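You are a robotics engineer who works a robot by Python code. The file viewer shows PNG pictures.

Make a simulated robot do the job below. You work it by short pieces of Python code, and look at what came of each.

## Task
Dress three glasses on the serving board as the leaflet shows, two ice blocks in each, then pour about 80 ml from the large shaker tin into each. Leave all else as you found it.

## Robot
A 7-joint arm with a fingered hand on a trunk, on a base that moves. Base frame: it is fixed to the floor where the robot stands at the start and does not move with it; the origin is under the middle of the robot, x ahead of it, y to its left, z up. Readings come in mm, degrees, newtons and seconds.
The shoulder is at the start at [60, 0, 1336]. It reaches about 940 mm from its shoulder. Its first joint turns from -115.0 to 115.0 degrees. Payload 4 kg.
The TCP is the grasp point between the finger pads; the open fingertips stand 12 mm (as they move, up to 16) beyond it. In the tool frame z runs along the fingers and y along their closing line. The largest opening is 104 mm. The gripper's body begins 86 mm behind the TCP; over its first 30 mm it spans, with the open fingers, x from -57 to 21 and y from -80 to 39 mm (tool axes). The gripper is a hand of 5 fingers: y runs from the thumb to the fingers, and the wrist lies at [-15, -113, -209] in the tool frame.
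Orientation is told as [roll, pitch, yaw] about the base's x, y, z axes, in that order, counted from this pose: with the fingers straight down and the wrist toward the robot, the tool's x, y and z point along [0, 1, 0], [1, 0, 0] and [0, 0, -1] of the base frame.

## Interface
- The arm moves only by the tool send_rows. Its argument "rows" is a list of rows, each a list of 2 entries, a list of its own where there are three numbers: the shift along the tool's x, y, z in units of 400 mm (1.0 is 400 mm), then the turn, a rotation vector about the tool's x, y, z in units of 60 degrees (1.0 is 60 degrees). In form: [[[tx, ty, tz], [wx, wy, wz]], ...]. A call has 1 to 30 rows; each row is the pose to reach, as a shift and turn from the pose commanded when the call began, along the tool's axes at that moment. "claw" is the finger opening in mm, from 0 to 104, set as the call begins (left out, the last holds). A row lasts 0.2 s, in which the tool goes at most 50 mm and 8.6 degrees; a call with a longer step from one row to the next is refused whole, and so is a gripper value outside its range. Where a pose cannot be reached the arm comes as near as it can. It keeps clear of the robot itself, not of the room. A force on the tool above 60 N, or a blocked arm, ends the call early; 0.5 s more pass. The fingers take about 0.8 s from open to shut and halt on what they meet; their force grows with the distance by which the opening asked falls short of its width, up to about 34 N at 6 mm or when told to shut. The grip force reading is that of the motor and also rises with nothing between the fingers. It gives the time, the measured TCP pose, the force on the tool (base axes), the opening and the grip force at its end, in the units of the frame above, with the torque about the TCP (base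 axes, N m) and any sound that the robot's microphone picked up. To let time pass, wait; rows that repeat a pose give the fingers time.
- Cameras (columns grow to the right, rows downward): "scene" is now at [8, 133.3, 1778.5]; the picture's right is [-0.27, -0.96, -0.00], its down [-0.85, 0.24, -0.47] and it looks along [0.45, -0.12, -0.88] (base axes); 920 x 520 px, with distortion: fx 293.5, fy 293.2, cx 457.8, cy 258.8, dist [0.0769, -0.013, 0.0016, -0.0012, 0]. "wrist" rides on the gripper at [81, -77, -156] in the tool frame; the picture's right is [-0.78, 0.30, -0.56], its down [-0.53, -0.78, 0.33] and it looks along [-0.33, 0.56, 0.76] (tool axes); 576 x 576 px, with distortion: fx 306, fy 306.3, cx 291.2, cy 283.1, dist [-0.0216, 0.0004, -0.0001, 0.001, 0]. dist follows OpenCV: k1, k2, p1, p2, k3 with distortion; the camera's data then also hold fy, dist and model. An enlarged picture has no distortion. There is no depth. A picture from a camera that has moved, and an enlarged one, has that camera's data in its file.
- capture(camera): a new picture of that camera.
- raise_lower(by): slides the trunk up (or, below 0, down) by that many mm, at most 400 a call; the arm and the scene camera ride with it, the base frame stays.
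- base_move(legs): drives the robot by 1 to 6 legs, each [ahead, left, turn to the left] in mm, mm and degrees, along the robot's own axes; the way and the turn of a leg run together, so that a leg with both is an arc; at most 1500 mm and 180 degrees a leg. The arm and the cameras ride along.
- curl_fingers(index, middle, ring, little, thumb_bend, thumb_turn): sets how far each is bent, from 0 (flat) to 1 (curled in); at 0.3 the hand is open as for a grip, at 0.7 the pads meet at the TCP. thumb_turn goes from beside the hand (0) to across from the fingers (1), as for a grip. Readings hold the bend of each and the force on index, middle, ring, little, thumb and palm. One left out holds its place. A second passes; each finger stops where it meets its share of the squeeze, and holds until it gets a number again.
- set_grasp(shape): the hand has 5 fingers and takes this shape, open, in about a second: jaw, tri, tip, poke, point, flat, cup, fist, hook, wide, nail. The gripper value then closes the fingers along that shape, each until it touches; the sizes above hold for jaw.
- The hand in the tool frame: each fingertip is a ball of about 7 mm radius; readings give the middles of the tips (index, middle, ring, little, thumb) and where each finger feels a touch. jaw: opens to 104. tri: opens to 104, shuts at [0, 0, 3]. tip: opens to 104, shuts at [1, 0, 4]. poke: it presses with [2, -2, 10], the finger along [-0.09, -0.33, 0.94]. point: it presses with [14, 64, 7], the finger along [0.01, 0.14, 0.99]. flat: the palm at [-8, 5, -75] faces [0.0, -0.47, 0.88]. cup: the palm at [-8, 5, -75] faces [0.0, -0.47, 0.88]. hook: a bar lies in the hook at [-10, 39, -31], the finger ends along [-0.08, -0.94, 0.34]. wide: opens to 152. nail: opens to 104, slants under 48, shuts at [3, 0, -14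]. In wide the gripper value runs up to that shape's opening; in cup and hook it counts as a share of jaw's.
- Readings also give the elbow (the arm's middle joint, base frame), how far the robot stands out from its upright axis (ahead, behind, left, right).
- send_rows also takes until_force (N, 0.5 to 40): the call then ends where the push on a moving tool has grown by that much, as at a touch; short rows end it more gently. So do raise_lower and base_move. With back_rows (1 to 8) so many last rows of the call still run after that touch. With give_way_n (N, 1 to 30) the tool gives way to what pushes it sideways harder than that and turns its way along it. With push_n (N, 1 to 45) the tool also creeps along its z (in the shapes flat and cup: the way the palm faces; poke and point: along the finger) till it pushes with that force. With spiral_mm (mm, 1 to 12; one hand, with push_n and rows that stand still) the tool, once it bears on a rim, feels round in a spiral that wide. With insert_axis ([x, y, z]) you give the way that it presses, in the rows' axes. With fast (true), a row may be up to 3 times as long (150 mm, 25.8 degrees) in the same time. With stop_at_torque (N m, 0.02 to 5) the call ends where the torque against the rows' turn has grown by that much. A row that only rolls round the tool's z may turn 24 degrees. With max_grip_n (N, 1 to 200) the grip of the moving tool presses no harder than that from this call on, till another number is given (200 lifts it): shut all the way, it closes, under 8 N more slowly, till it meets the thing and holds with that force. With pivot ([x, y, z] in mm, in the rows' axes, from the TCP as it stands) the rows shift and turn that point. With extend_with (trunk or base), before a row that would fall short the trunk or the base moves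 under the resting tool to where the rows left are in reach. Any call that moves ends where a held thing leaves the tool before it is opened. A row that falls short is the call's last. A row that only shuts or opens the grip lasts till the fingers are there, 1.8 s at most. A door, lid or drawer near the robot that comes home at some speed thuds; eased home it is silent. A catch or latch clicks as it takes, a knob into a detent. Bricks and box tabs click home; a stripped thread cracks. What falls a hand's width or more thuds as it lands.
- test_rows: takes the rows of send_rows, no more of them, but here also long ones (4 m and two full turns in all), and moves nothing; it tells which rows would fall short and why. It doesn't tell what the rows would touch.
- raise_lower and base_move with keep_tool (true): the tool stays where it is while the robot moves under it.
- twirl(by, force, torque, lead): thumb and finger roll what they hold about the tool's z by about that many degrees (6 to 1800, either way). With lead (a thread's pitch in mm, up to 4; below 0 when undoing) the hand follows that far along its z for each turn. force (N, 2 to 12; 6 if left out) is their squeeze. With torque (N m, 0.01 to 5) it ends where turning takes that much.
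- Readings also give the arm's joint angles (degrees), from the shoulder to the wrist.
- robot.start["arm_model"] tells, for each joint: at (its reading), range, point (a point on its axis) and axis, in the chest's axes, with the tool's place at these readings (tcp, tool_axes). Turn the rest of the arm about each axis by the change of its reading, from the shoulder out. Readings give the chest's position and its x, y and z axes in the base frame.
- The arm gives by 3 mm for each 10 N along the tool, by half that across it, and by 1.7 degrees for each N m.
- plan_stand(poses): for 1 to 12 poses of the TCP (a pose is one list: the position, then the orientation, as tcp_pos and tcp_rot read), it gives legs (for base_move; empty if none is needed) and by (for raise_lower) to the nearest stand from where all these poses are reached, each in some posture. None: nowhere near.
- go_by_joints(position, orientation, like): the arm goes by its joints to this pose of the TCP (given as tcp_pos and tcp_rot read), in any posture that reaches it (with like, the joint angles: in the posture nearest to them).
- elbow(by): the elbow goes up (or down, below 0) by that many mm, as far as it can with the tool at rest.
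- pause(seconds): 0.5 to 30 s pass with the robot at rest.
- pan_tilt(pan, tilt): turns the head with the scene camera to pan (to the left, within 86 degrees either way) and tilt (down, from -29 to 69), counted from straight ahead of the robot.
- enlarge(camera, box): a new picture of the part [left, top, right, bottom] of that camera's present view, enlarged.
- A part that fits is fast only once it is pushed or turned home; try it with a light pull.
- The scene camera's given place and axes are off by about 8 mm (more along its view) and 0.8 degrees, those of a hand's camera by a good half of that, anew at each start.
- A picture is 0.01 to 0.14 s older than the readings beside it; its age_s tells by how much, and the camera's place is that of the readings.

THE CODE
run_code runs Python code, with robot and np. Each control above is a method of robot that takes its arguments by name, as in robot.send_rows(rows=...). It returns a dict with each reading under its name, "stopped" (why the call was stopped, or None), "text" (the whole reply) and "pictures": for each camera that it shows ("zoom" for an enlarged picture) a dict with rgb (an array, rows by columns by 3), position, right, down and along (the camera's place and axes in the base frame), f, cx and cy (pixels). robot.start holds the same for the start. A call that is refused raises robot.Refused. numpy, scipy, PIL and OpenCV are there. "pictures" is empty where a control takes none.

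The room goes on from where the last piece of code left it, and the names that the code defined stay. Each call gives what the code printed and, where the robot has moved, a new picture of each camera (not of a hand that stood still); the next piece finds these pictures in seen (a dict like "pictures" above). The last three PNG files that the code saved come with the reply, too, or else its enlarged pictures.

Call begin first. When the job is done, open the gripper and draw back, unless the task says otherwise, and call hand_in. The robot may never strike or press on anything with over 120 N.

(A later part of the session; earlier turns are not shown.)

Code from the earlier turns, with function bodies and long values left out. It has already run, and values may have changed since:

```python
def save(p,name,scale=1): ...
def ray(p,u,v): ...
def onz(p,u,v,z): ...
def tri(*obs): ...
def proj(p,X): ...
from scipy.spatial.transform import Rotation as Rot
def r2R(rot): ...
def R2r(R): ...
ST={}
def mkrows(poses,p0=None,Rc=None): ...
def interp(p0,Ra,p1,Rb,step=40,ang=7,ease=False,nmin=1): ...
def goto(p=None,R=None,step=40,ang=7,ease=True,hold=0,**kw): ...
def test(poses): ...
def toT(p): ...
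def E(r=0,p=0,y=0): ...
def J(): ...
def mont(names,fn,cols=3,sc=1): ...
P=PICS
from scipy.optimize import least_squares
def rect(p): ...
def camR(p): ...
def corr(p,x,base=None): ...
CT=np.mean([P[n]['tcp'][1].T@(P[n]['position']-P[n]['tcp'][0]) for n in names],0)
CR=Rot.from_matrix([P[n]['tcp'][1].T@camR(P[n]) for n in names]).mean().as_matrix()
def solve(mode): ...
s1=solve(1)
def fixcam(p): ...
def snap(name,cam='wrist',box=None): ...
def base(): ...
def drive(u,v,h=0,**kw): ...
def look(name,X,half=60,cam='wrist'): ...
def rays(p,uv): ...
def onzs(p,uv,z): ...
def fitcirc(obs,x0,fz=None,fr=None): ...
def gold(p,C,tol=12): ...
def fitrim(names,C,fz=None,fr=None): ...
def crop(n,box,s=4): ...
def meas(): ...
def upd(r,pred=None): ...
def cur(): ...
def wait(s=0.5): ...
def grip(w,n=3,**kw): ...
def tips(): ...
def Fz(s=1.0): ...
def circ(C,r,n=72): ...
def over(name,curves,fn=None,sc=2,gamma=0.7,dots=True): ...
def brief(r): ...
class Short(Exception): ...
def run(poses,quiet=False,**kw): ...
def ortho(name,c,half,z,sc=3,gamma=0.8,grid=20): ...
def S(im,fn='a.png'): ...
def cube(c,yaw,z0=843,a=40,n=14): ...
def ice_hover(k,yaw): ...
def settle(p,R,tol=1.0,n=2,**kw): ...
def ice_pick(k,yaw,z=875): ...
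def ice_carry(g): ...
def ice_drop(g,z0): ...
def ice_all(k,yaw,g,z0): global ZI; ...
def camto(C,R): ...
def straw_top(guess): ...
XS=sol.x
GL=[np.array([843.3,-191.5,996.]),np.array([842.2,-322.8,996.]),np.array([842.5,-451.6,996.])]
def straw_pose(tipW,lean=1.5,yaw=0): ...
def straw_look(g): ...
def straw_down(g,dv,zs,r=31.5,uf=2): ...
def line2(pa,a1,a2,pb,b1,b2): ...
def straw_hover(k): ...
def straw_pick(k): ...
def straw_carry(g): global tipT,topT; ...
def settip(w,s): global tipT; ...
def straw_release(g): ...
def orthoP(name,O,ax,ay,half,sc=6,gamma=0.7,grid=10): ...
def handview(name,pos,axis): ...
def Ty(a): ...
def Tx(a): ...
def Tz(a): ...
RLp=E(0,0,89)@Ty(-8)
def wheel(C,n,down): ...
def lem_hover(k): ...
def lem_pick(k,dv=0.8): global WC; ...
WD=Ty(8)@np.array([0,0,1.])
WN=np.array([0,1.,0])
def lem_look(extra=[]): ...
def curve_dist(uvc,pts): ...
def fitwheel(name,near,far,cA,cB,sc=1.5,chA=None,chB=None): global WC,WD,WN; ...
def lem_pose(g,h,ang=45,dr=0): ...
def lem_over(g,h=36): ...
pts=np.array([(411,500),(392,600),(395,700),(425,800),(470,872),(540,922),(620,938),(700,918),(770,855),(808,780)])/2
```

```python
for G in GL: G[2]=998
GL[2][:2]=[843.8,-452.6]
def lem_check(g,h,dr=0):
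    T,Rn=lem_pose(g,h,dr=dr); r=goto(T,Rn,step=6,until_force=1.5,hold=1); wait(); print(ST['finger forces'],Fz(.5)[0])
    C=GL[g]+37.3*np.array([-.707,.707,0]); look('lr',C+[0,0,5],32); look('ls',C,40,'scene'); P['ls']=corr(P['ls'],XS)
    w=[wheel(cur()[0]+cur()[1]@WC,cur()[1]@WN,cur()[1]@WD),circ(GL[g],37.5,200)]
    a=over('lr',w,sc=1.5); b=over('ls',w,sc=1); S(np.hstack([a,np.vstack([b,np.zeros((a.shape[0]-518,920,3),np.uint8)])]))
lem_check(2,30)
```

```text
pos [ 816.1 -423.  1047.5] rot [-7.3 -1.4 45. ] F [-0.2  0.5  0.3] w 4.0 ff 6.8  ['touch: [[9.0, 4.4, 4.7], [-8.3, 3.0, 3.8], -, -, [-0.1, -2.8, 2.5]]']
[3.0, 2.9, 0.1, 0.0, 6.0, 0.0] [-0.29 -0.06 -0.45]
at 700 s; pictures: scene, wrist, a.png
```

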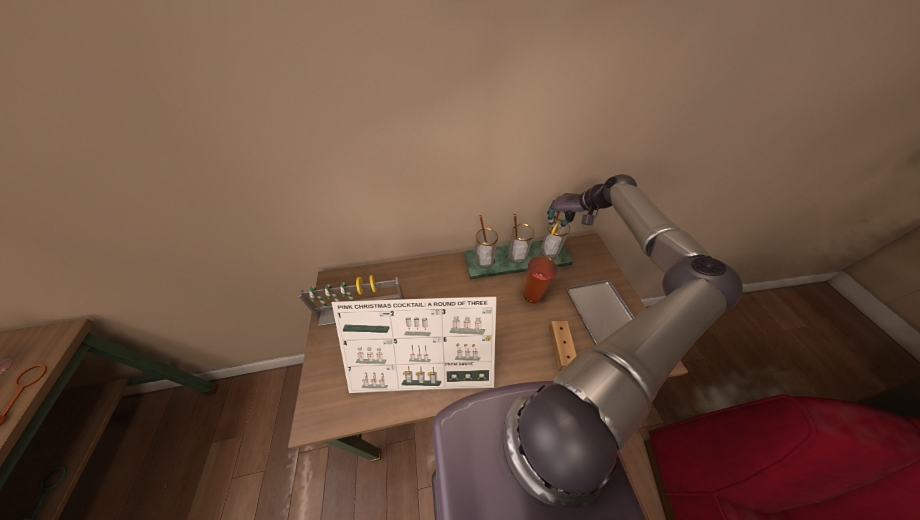

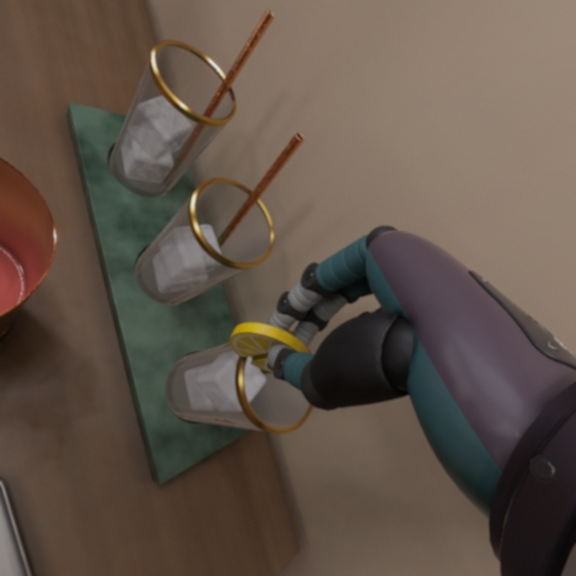

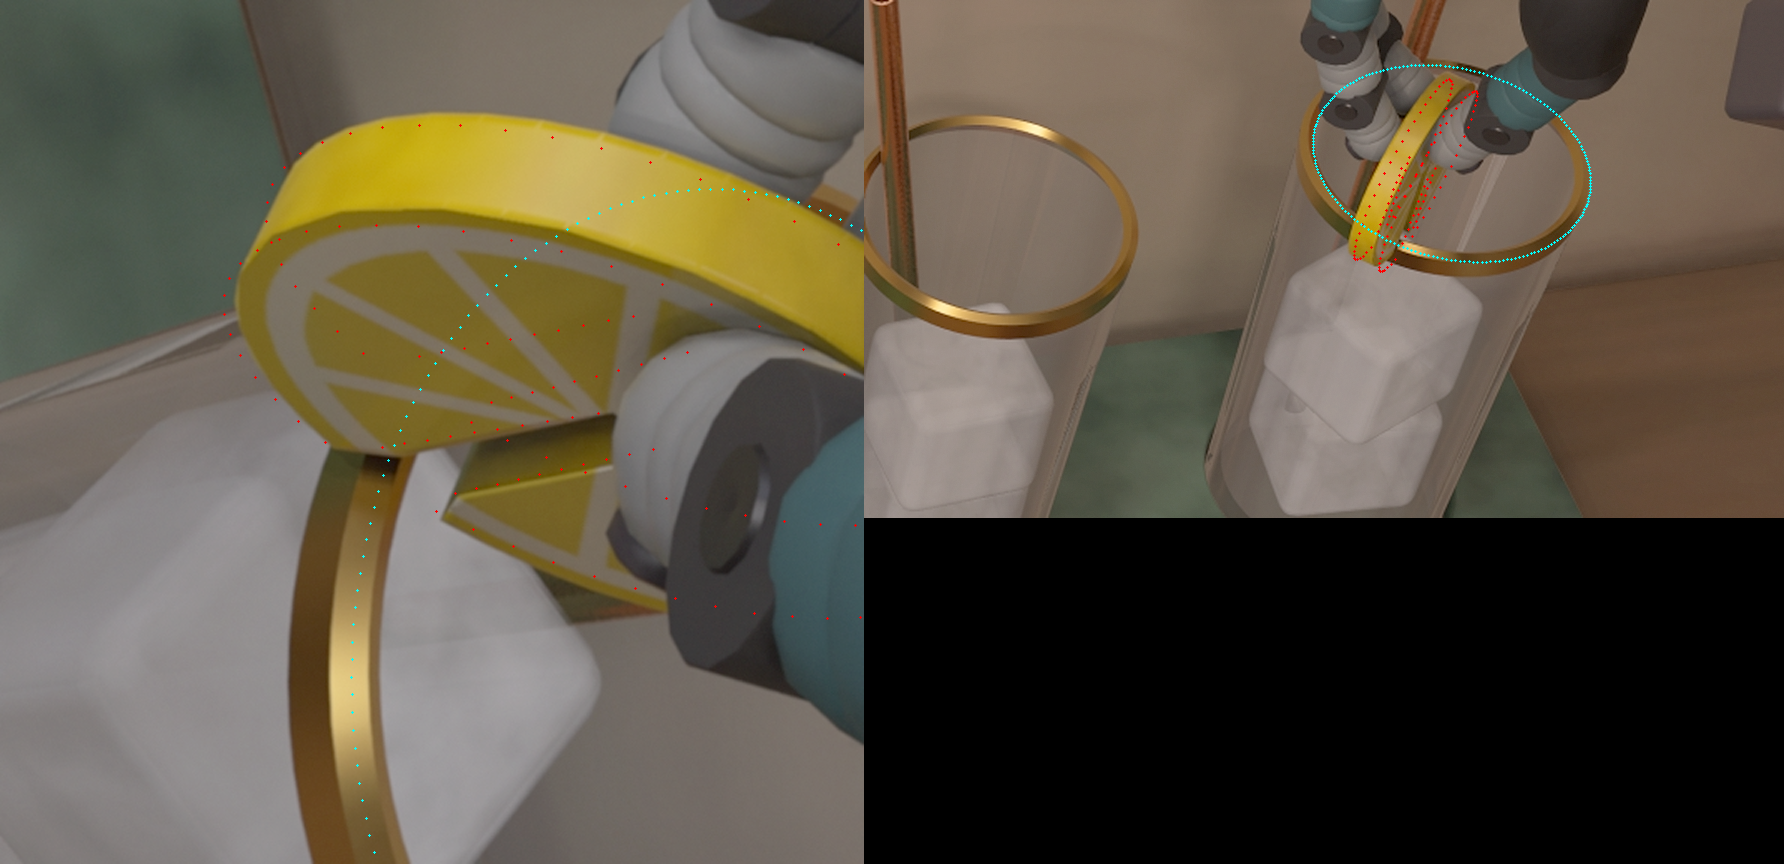

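```python
def lem_down(g,dr=0.3,h0=28,uf=1.8):
    ps=[lem_pose(g,h,dr=dr) for h in np.arange(h0,-7,-2.0)]
    r=run(ps,until_force=uf); f=Fz(1)[0]; p,R=cur(); print('centre',(p+R@WC-GL[g]).round(1),f,ST['finger forces'])
    C=GL[g]+37.3*np.array([-.707,.707,0]); look('lr',C+[0,0,-5],40); look('ls',C,45,'scene'); P['ls']=corr(P['ls'],XS)
    w=[wheel(cur()[0]+cur()[1]@WC,cur()[1]@WN,cur()[1]@WD),circ(GL[g],37.5,100)]
    a=over('lr',w,sc=1); b=over('ls',w,sc=1); S(np.hstack([a,np.vstack([b,np.zeros((a.shape[0]-518,920,3),np.uint8)])]))
lem_down(2)
```

```text
pos [ 817.  -424.6 1019.4] rot [-7.4 -1.5 44.9] F [-1.8  0.6  1.5] w 3.4 ff 6.9 STOP stopped in row 17: the force on the tool changed by as much as was asked; the commanded pose now lies on the r ['touch: [[7.6, 2.7, 3.8], [-9.9, 2.3, 3.1], -, -, [-0.9, -3.6, 2.9]]']
centre [-25.3  25.2  -1.9] [-0.95  0.27  1.11] [2.6, 2.9, 0.1, 0.1, 6.0, 0.0]
at 705 s; pictures: scene, wrist, a.png
```

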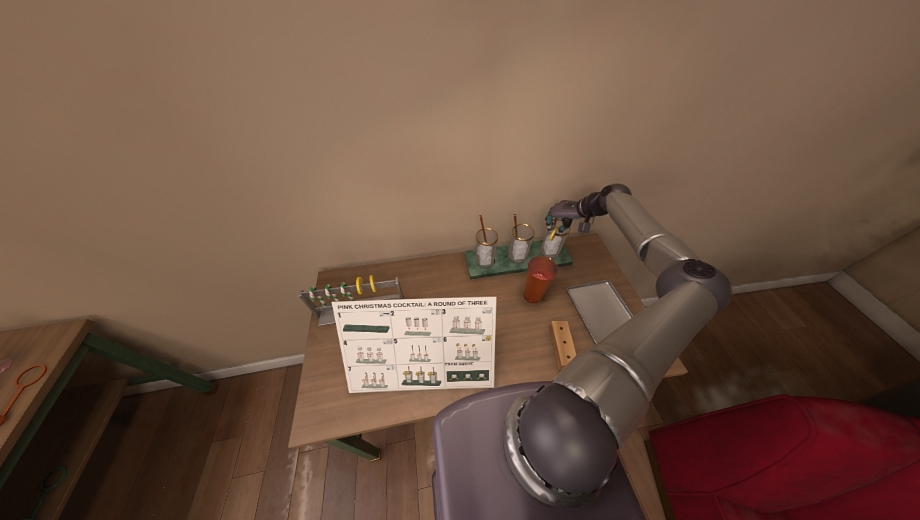

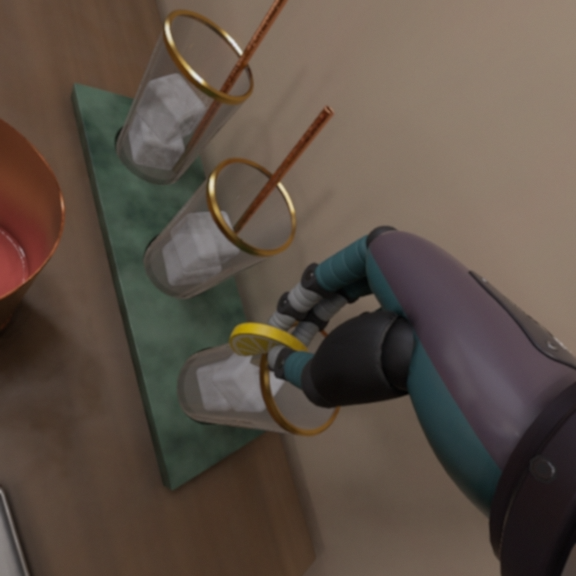

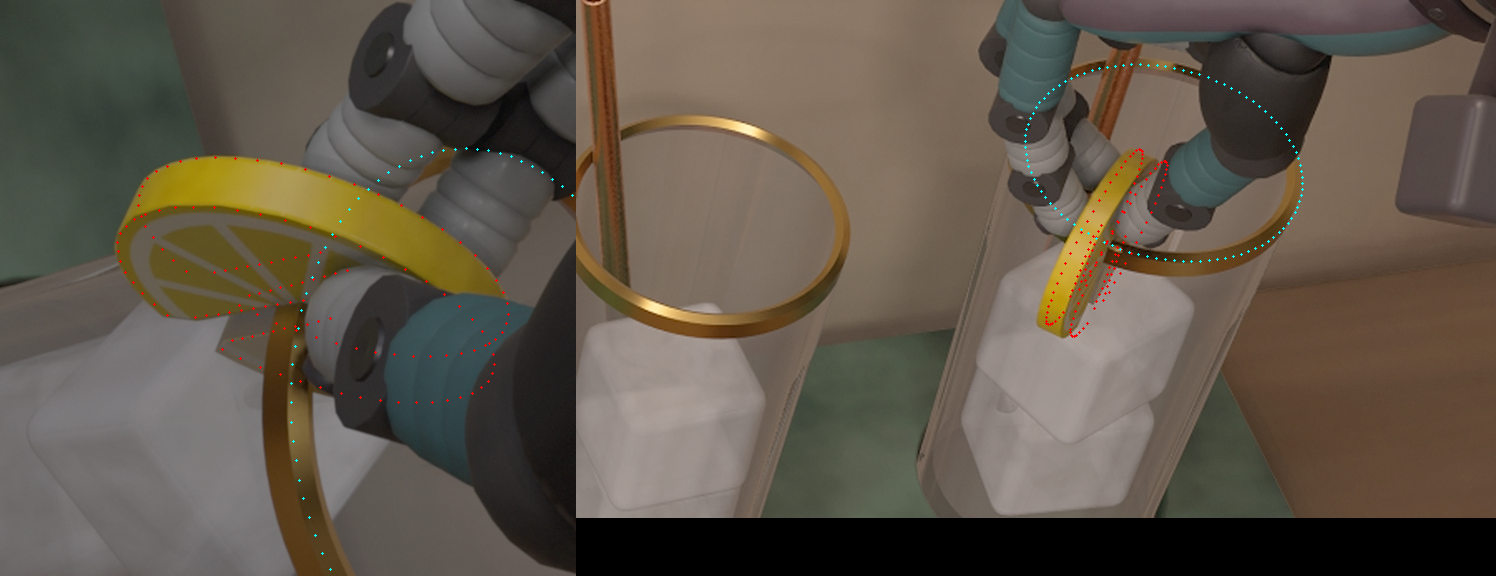

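```python
def lem_release(g,side=1.0):
    p,R=cur(); rh=np.array([-.707,.707,0])
    run([(p+rh*side,R)]*2,quiet=True); print(Fz(1)[0])
    p,R=cur(); r=run([(p+[0,0,-k],R) for k in (1,2,3,4)],until_force=1.8,quiet=True); p,R=cur(); print('centre',(p+R@WC-GL[g]).round(1),Fz(1)[0])
    run([(p+[0,0,0.5],R)]*2,quiet=True)
    grip(17,n=4)
    p,R=cur(); r=goto(p+[0,0,30],step=10,until_force=2,quiet=True)
    goto(p+[-30,10,75],quiet=True); wait()
    T,Rn=lem_pose(g,0); C=T+Rn@WC
    look('lr',C+[10,-10,-10],65); look('ls',C,55,'scene'); P['ls']=corr(P['ls'],XS)
    w=[wheel(C,Rn@WN,Rn@WD),circ(GL[g],37.5,100)]
    a=over('lr',w,sc=1); b=over('ls',w,sc=1); S(np.hstack([a,np.vstack([b,np.zeros((a.shape[0]-518,920,3),np.uint8)])]))
lem_release(2)
```

```text
[ 0.29 -0.16  0.26]
pos [ 814.3 -423.1 1018.5] rot [-7.4 -1.5 44.9] F [-0.3  0.5  1.4] w 3.6 ff 6.7 STOP stopped in row 4: the force on the tool changed by as much as was asked; the commanded pose now lies on the ro ['touch: [[7.1, 2.9, 3.8], [-10.6, 3.4, 2.9], -, -, [-0.9, -3.5, 2.3]]']
centre [-27.9  26.7  -2.8] [-0.04  0.05  0.46]
pos [ 814.5 -423.6 1019.2] rot [-7.4 -1.5 44.9] F [ 0.1 -0.4 -0.2] w 16.6 ff 0.2  ['mean force: [0.07, -0.05, 0.38]']
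   tips [[9.4, 15.1, 4.5], [-9.5, 14.9, 4.1], [-25.2, -6.7, -56.3], [-36.6, -8.2, -62.3], [-0.2, -15.4, 2.8]] ff [0.0, 0.0, 0.0, 0.0, 0.0, 0.0]
at 714 s; pictures: scene, wrist, a.png
```

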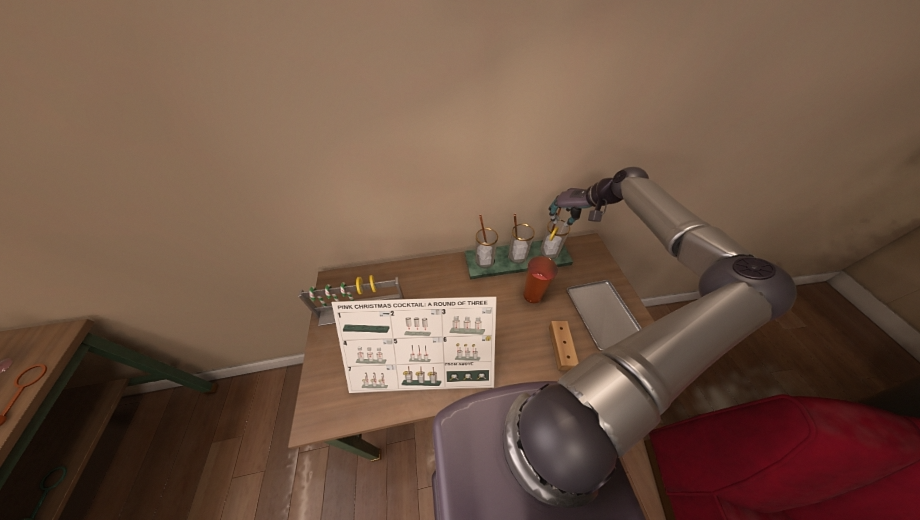

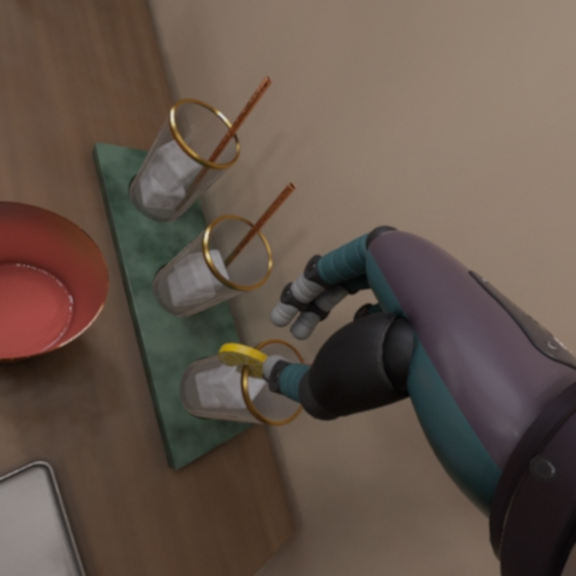

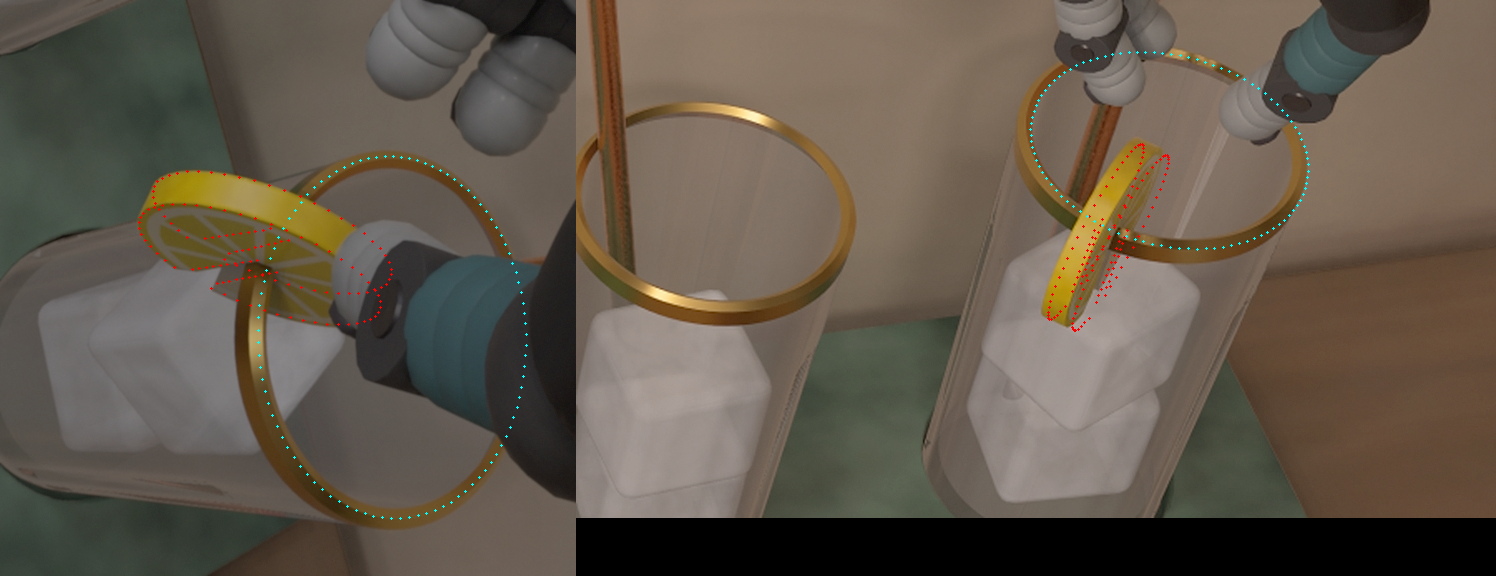

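```python
p,R=cur(); goto([770,p[1],1150],quiet=True); goto([740,100,1160],RLp,quiet=True)
im=lem_hover(1); S(im,'b.png')
```

```text
joints [12.0, 77.8, 63.5, 79.9, -52.2, 31.8, -43.8] elbow [ 547. -195. 1384.] trunk [-888.0, 102.0]
[ 718.74757626  202.14405363 1036.33193193] [[9.8, 14.7, 4.0], [-9.5, 14.9, 4.1], [-25.2, -6.7, -56.3], [-36.6, -8.2, -62.3], [0.1, -15.5, 3.0]]
at 724 s; pictures: scene, wrist, b.png
```

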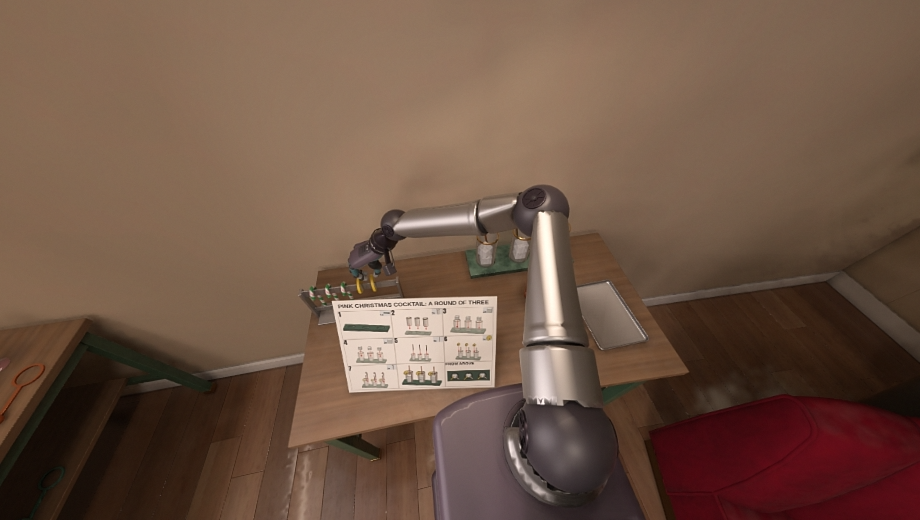

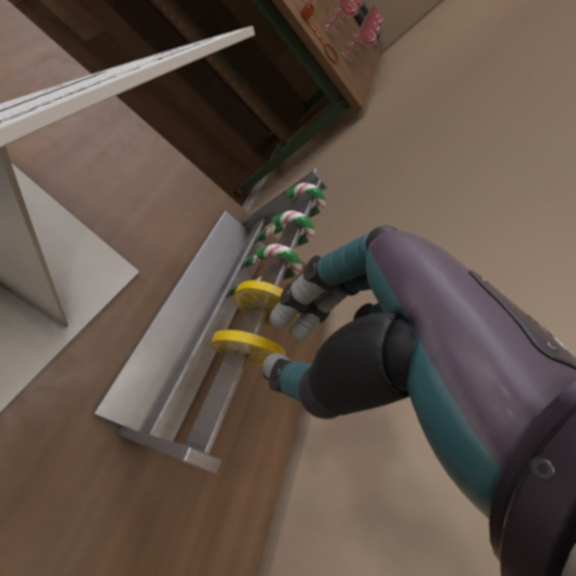

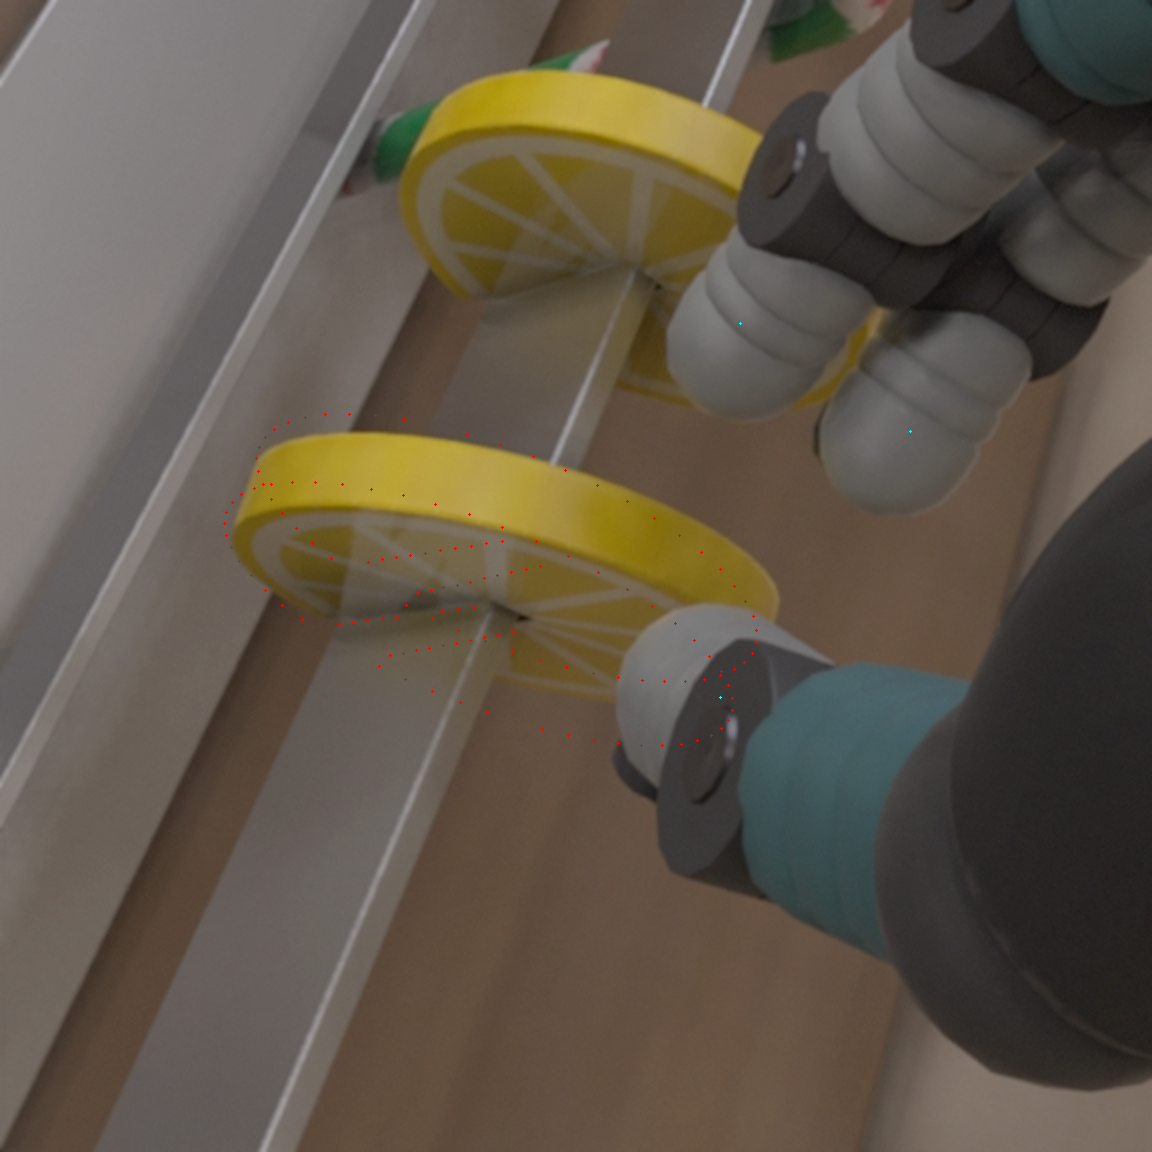

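```python
WD=Ty(8)@np.array([0,0,1.]); WN=np.array([0,1.,0])
S(lem_pick(1,dv=-0.3))
```

```text
pos [ 717.9  201.6 1008.4] rot [-8. -0. 89.] F [ 0.7  0.7 -0.1] w 15.1 ff 0.0  
pos [ 717.6  201.5 1008.5] rot [-8.  -0.1 89. ] F [-0.5 -0.1 -0.8] w 2.8 ff 7.2  ['mean force: [-0.15, 0.08, 0.01]', 'touch: [[8.9, 3.6, 4.1], [-8.9, 3.3, 4.1], -, -, [0.5, -3.4, 3.3]]']
   tips [[8.5, 8.3, 4.4], [-9.1, 8.0, 3.9], [-24.9, -5.5, -64.3], [-36.4, -6.3, -70.7], [0.0, -8.7, 2.3]] ff [3.9, 3.5, 0.2, 0.0, 7.1, 0.0]
WC [-0.62802435  0.025      22.01846227]
pos [ 717.4  202.3 1053.4] rot [-8.  -0.1 89. ] F [-0.3  0.6 -0.2] w 2.8 ff 6.7  ['touch: [[9.0, 2.9, 3.9], [-9.0, 2.9, 4.2], -, -, [-0.2, -3.8, 2.0]]']
[3.7, 3.4, 0.0, 0.0, 7.1, 0.0] [[8.5, 8.3, 4.4], [-9.1, 8.0, 3.9], [-25.5, -5.1, -65.1], [-36.5, -6.0, -69.5], [0.0, -8.7, 2.3]]
at 733 s; pictures: scene, wrist, a.png
```

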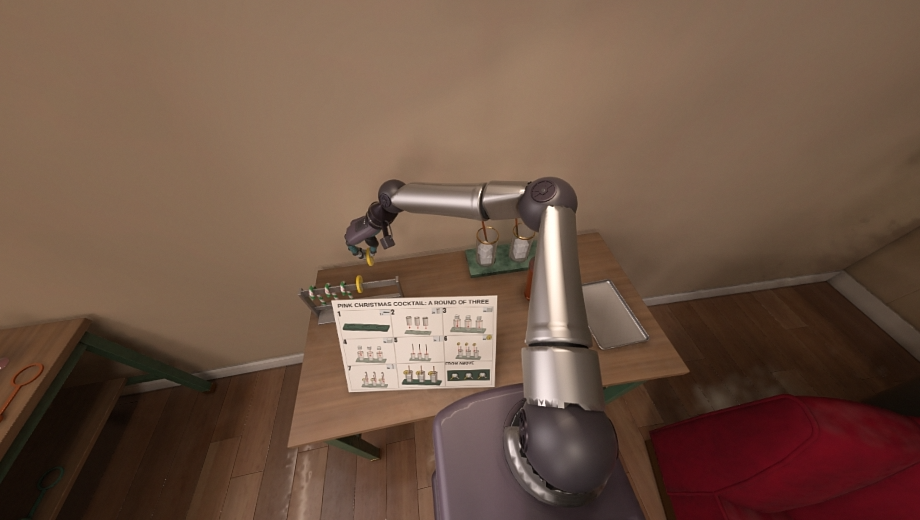

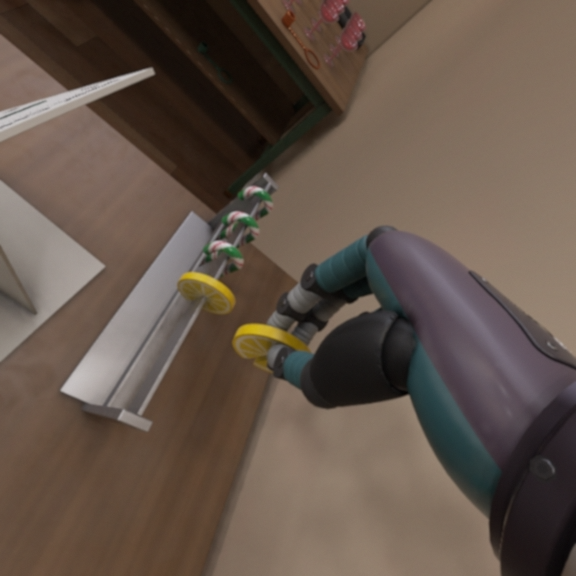

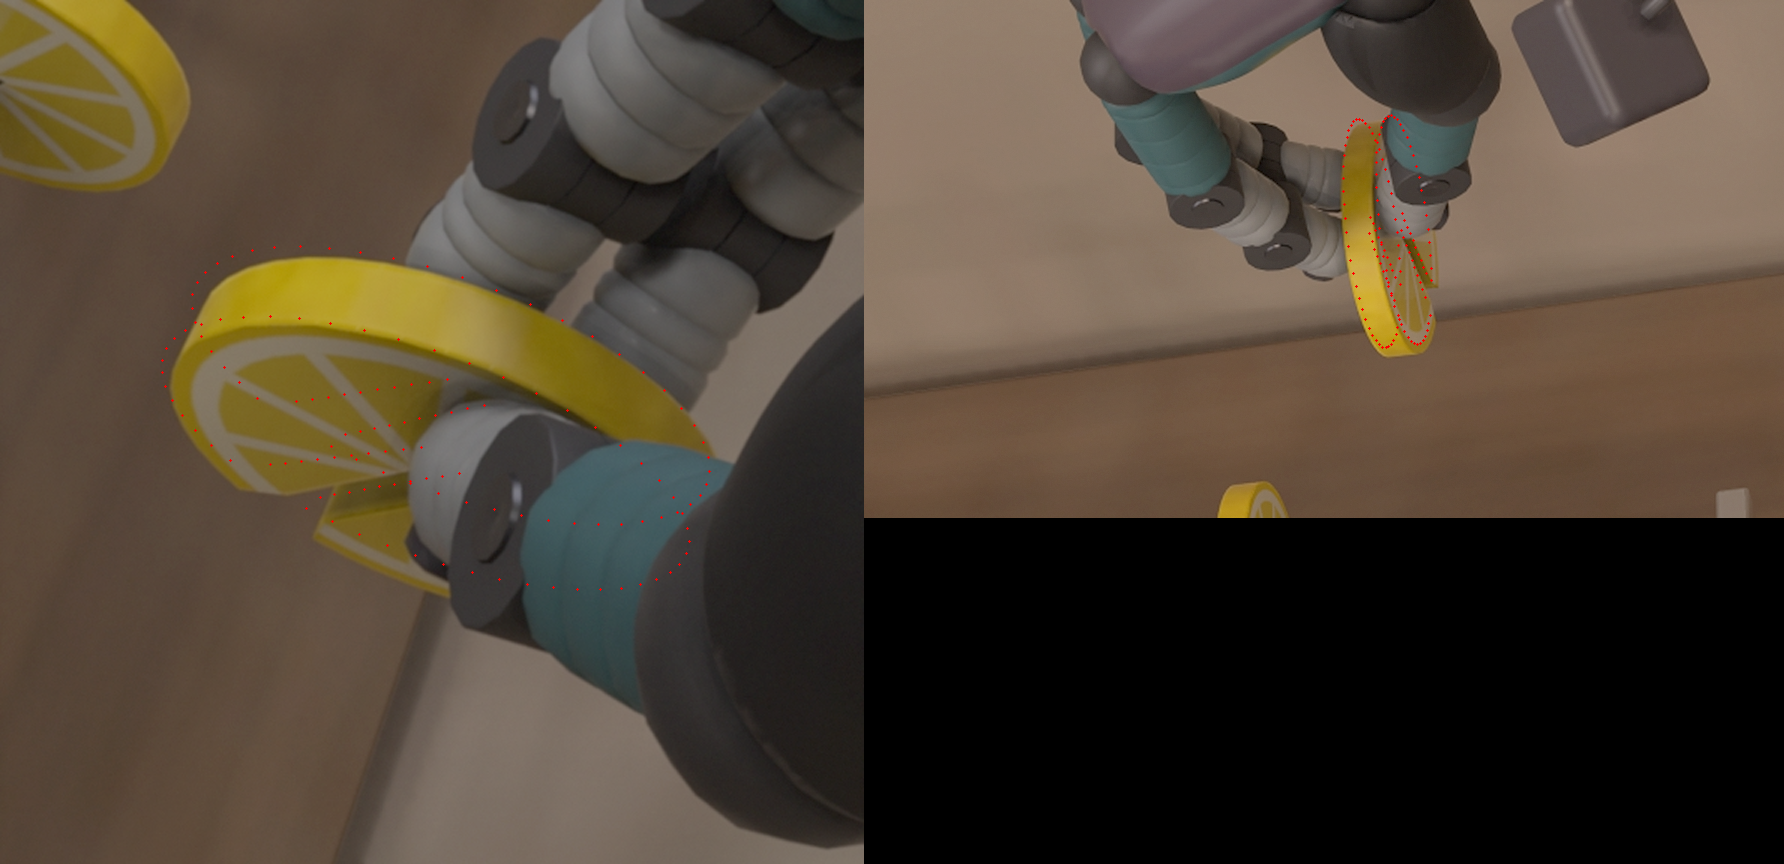

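```python
def fixcam(p):
    if p['cam']!='wrist': return p
    t,R=p['tcp']; q=corr(p,s1.x[:6],(t+R@CT,R@CR)); q['fixed']=True
    return q
P['lw']=fixcam(P['lw'])
fitwheel('lw',[(170,390),(186,345),(230,327),(285,323),(360,335),(440,357),(520,388),(190,443),(370,568),(445,596)],[(212,286),(250,264),(310,257),(400,269),(490,296),(570,330),(650,383),(712,448)],(238,488),(313,537),chA=(284,495),chB=(330,519))
lem_over(1)
```

```text
x [-3.33 -1.66  0.25  1.45 -1.37  2.14 27.14] rms 1.18 mouth [-0.3 -2.2 48.1]
[ 812.4 -291.6 1052.2] [-6.7 -1.2 47.3]
joints [58.3, 80.2, 67.2, 71.5, -44.4, 40.7, -57.5] elbow [ 396. -422. 1369.] trunk [-888.0, 102.0]
[ 812.63610928 -291.24981234 1052.2576237 ] [4.3, 3.6, 0.1, 0.0, 7.9, 0.0]
(array([ 845.9, -324. ,  996. ,   37.6]), 2.57, 1)
at 743 s; pictures: scene, wrist, a.png
```

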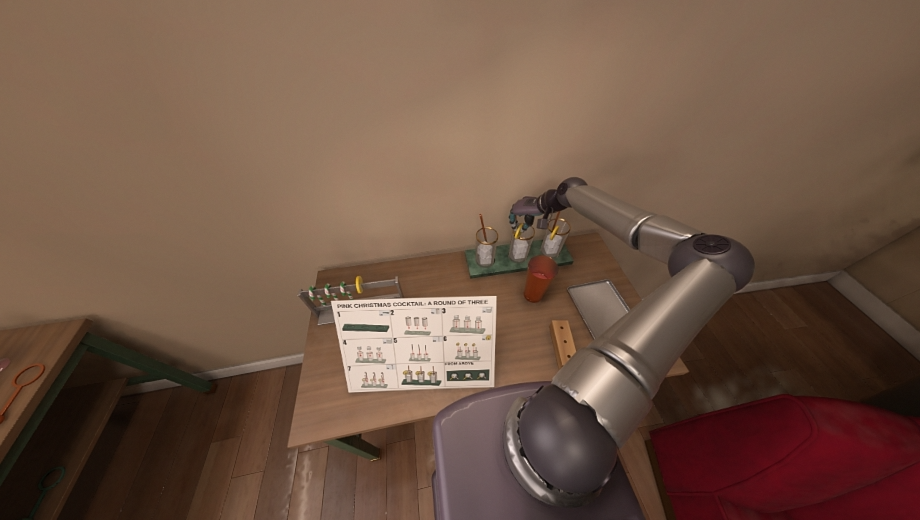

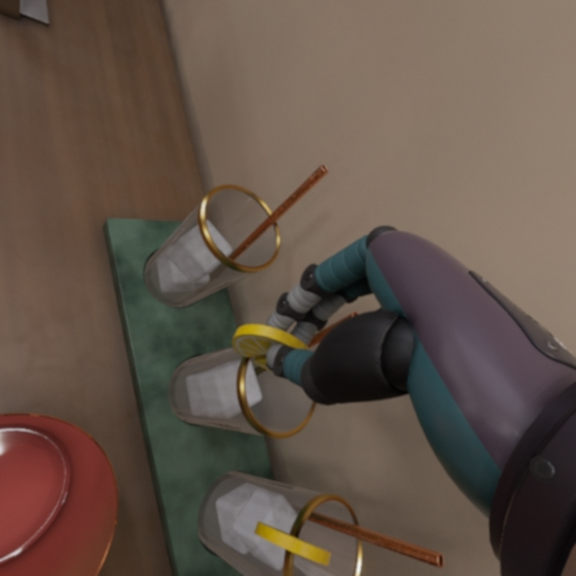

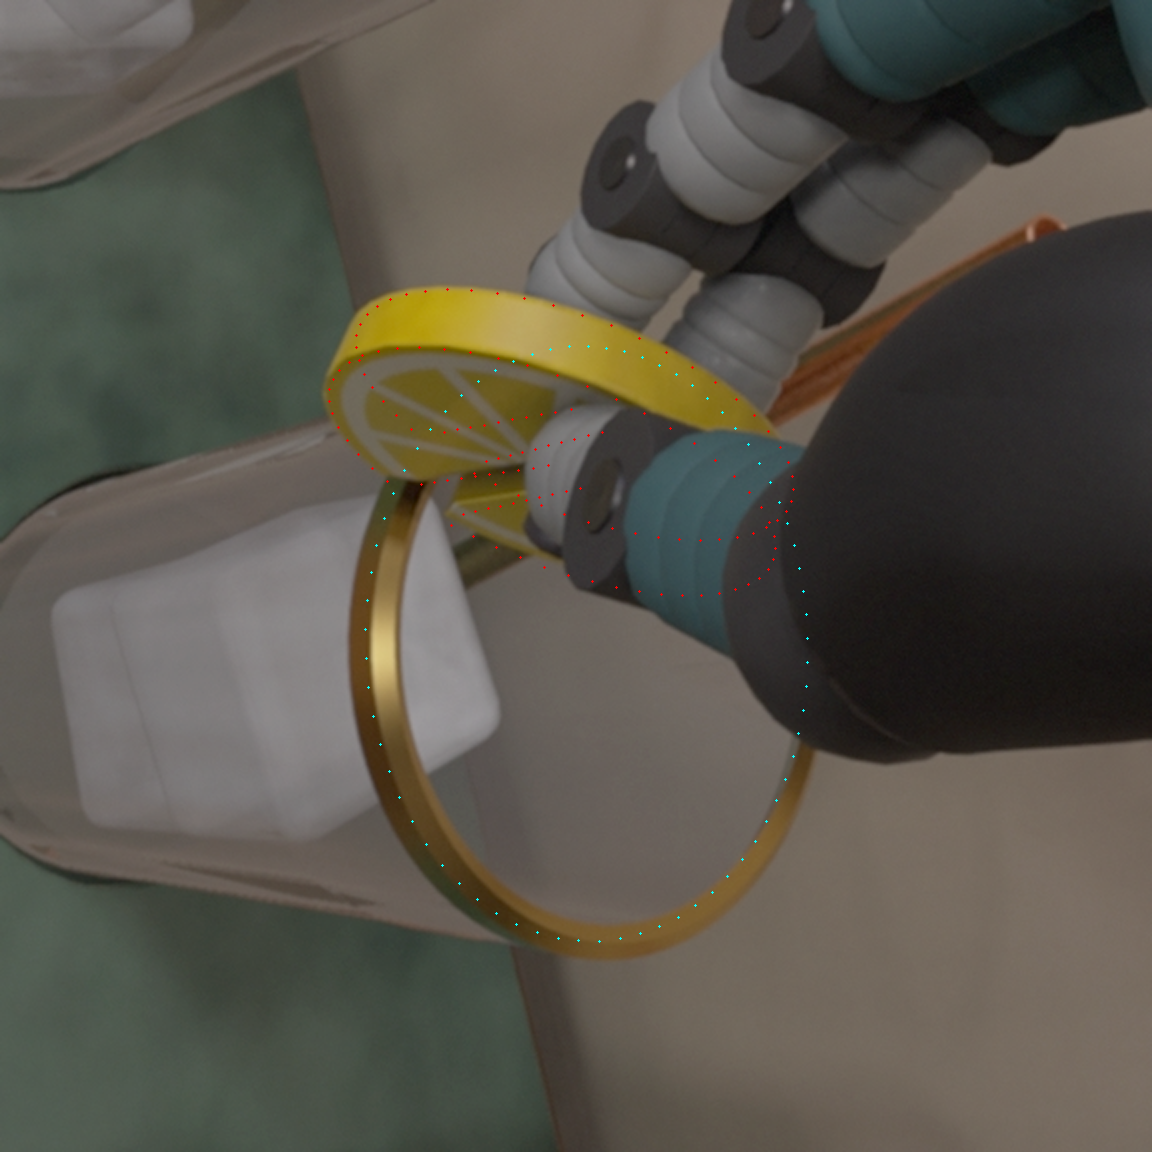

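```python
pts=np.array([(409,490),(386,590),(385,690),(412,790),(460,870),(530,925),(610,942),(690,922),(760,862),(803,770)])/2
C,e=fitcirc([(P['lr'],pts)],[*GL[1],37.5],fz=998); print(C,e); GL[1][:2]=C[:2]+[-0.3,0.3]
lem_check(1,30)
```

```text
[ 844.8 -323.9  998.    38. ] 0.17
pos [ 814.5 -292.1 1046.3] rot [-6.6 -1.  47.3] F [ 0.5  0.8 -0.2] w 0.6 ff 7.4  ['touch: [[9.3, 2.7, 3.9], [-8.9, 3.1, 3.6], -, -, [0.2, -3.5, 4.3]]']
[4.2, 3.6, 0.0, 0.0, 7.8, 0.0] [0.15 0.33 0.  ]
at 745 s; pictures: scene, wrist, a.png
```

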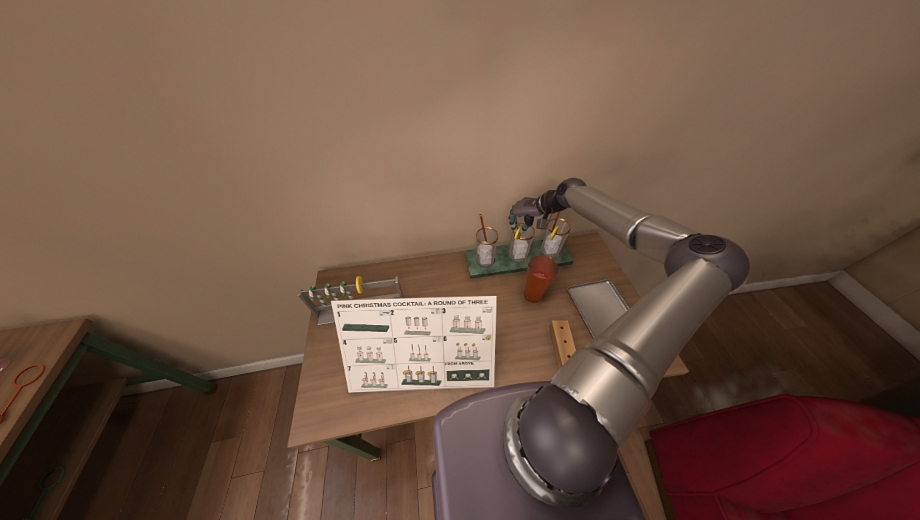

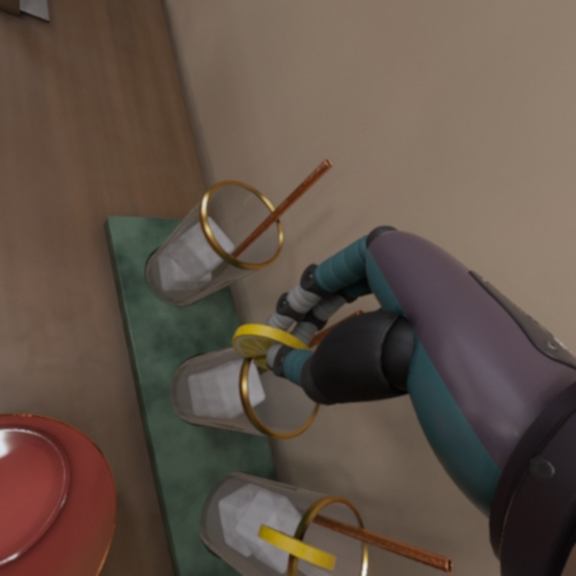

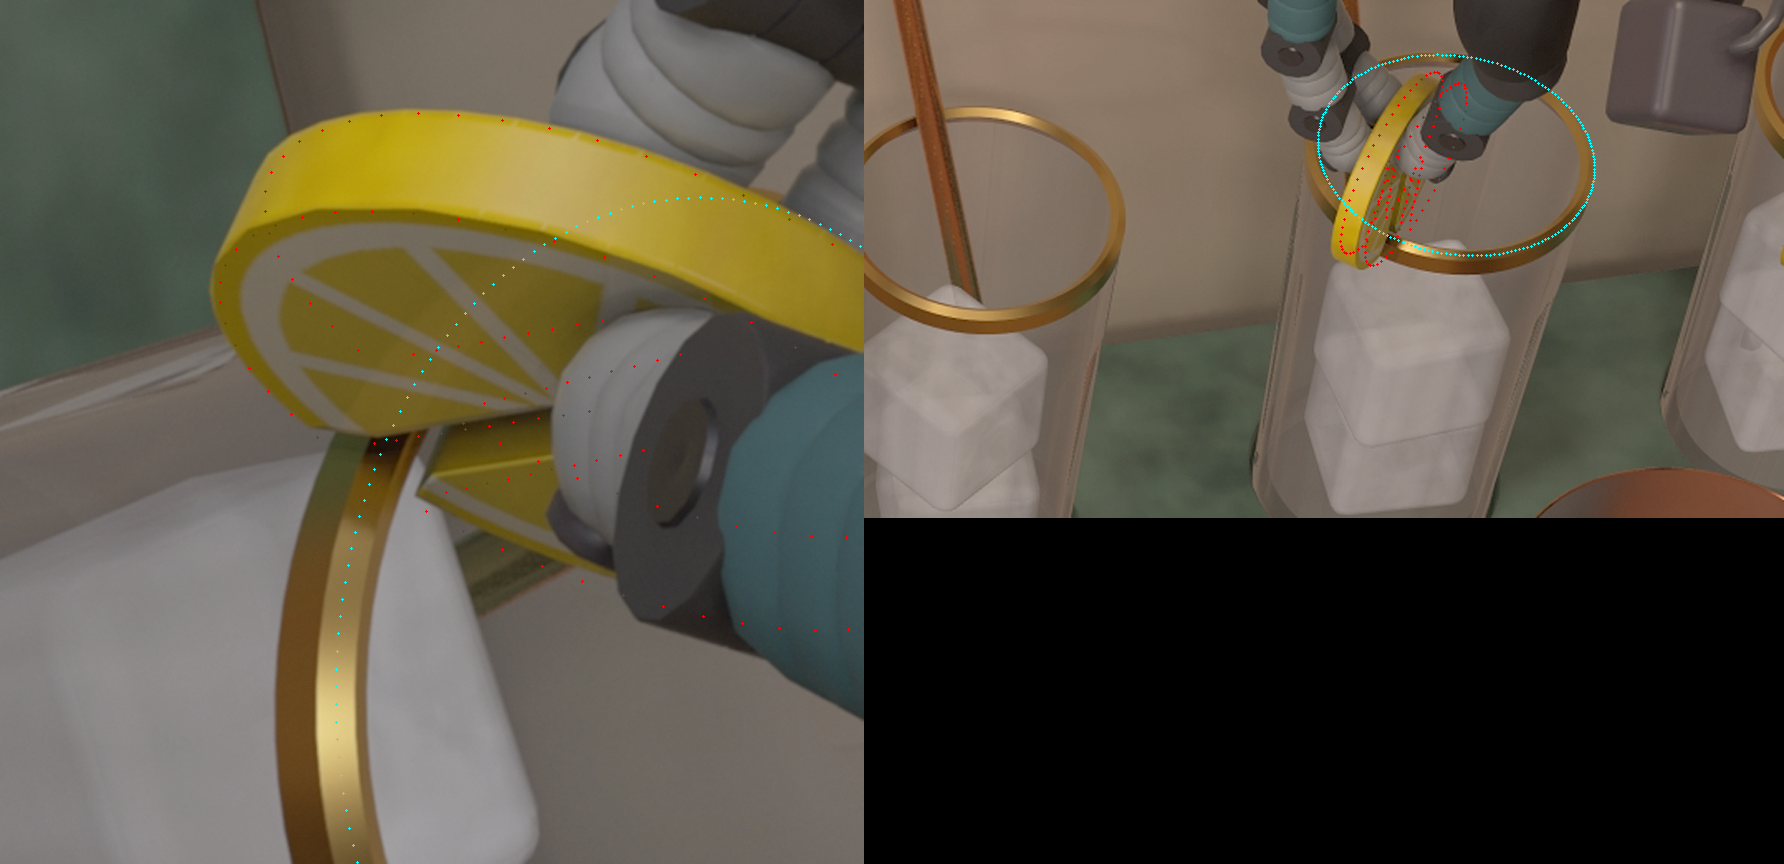

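```python
lem_down(1,dr=-0.4)
```

```text
pos [ 816.5 -292.4 1018. ] rot [-6.5 -1.5 47.5] F [-0.5  0.7  0.2] w 0.7 ff 7.1 STOP stopped in row 17: the force on the tool changed by as much as was asked; the commanded pose now lies on the r ['touch: [[8.9, 3.9, 3.5], [-7.8, 2.5, 3.9], -, -, [0.7, -4.6, 4.5]]']
centre [-24.6  26.6  -1.8] [-0.    0.14 -0.02] [3.7, 3.7, 0.0, 0.1, 7.5, 0.0]
at 749 s; pictures: scene, wrist, a.png
```

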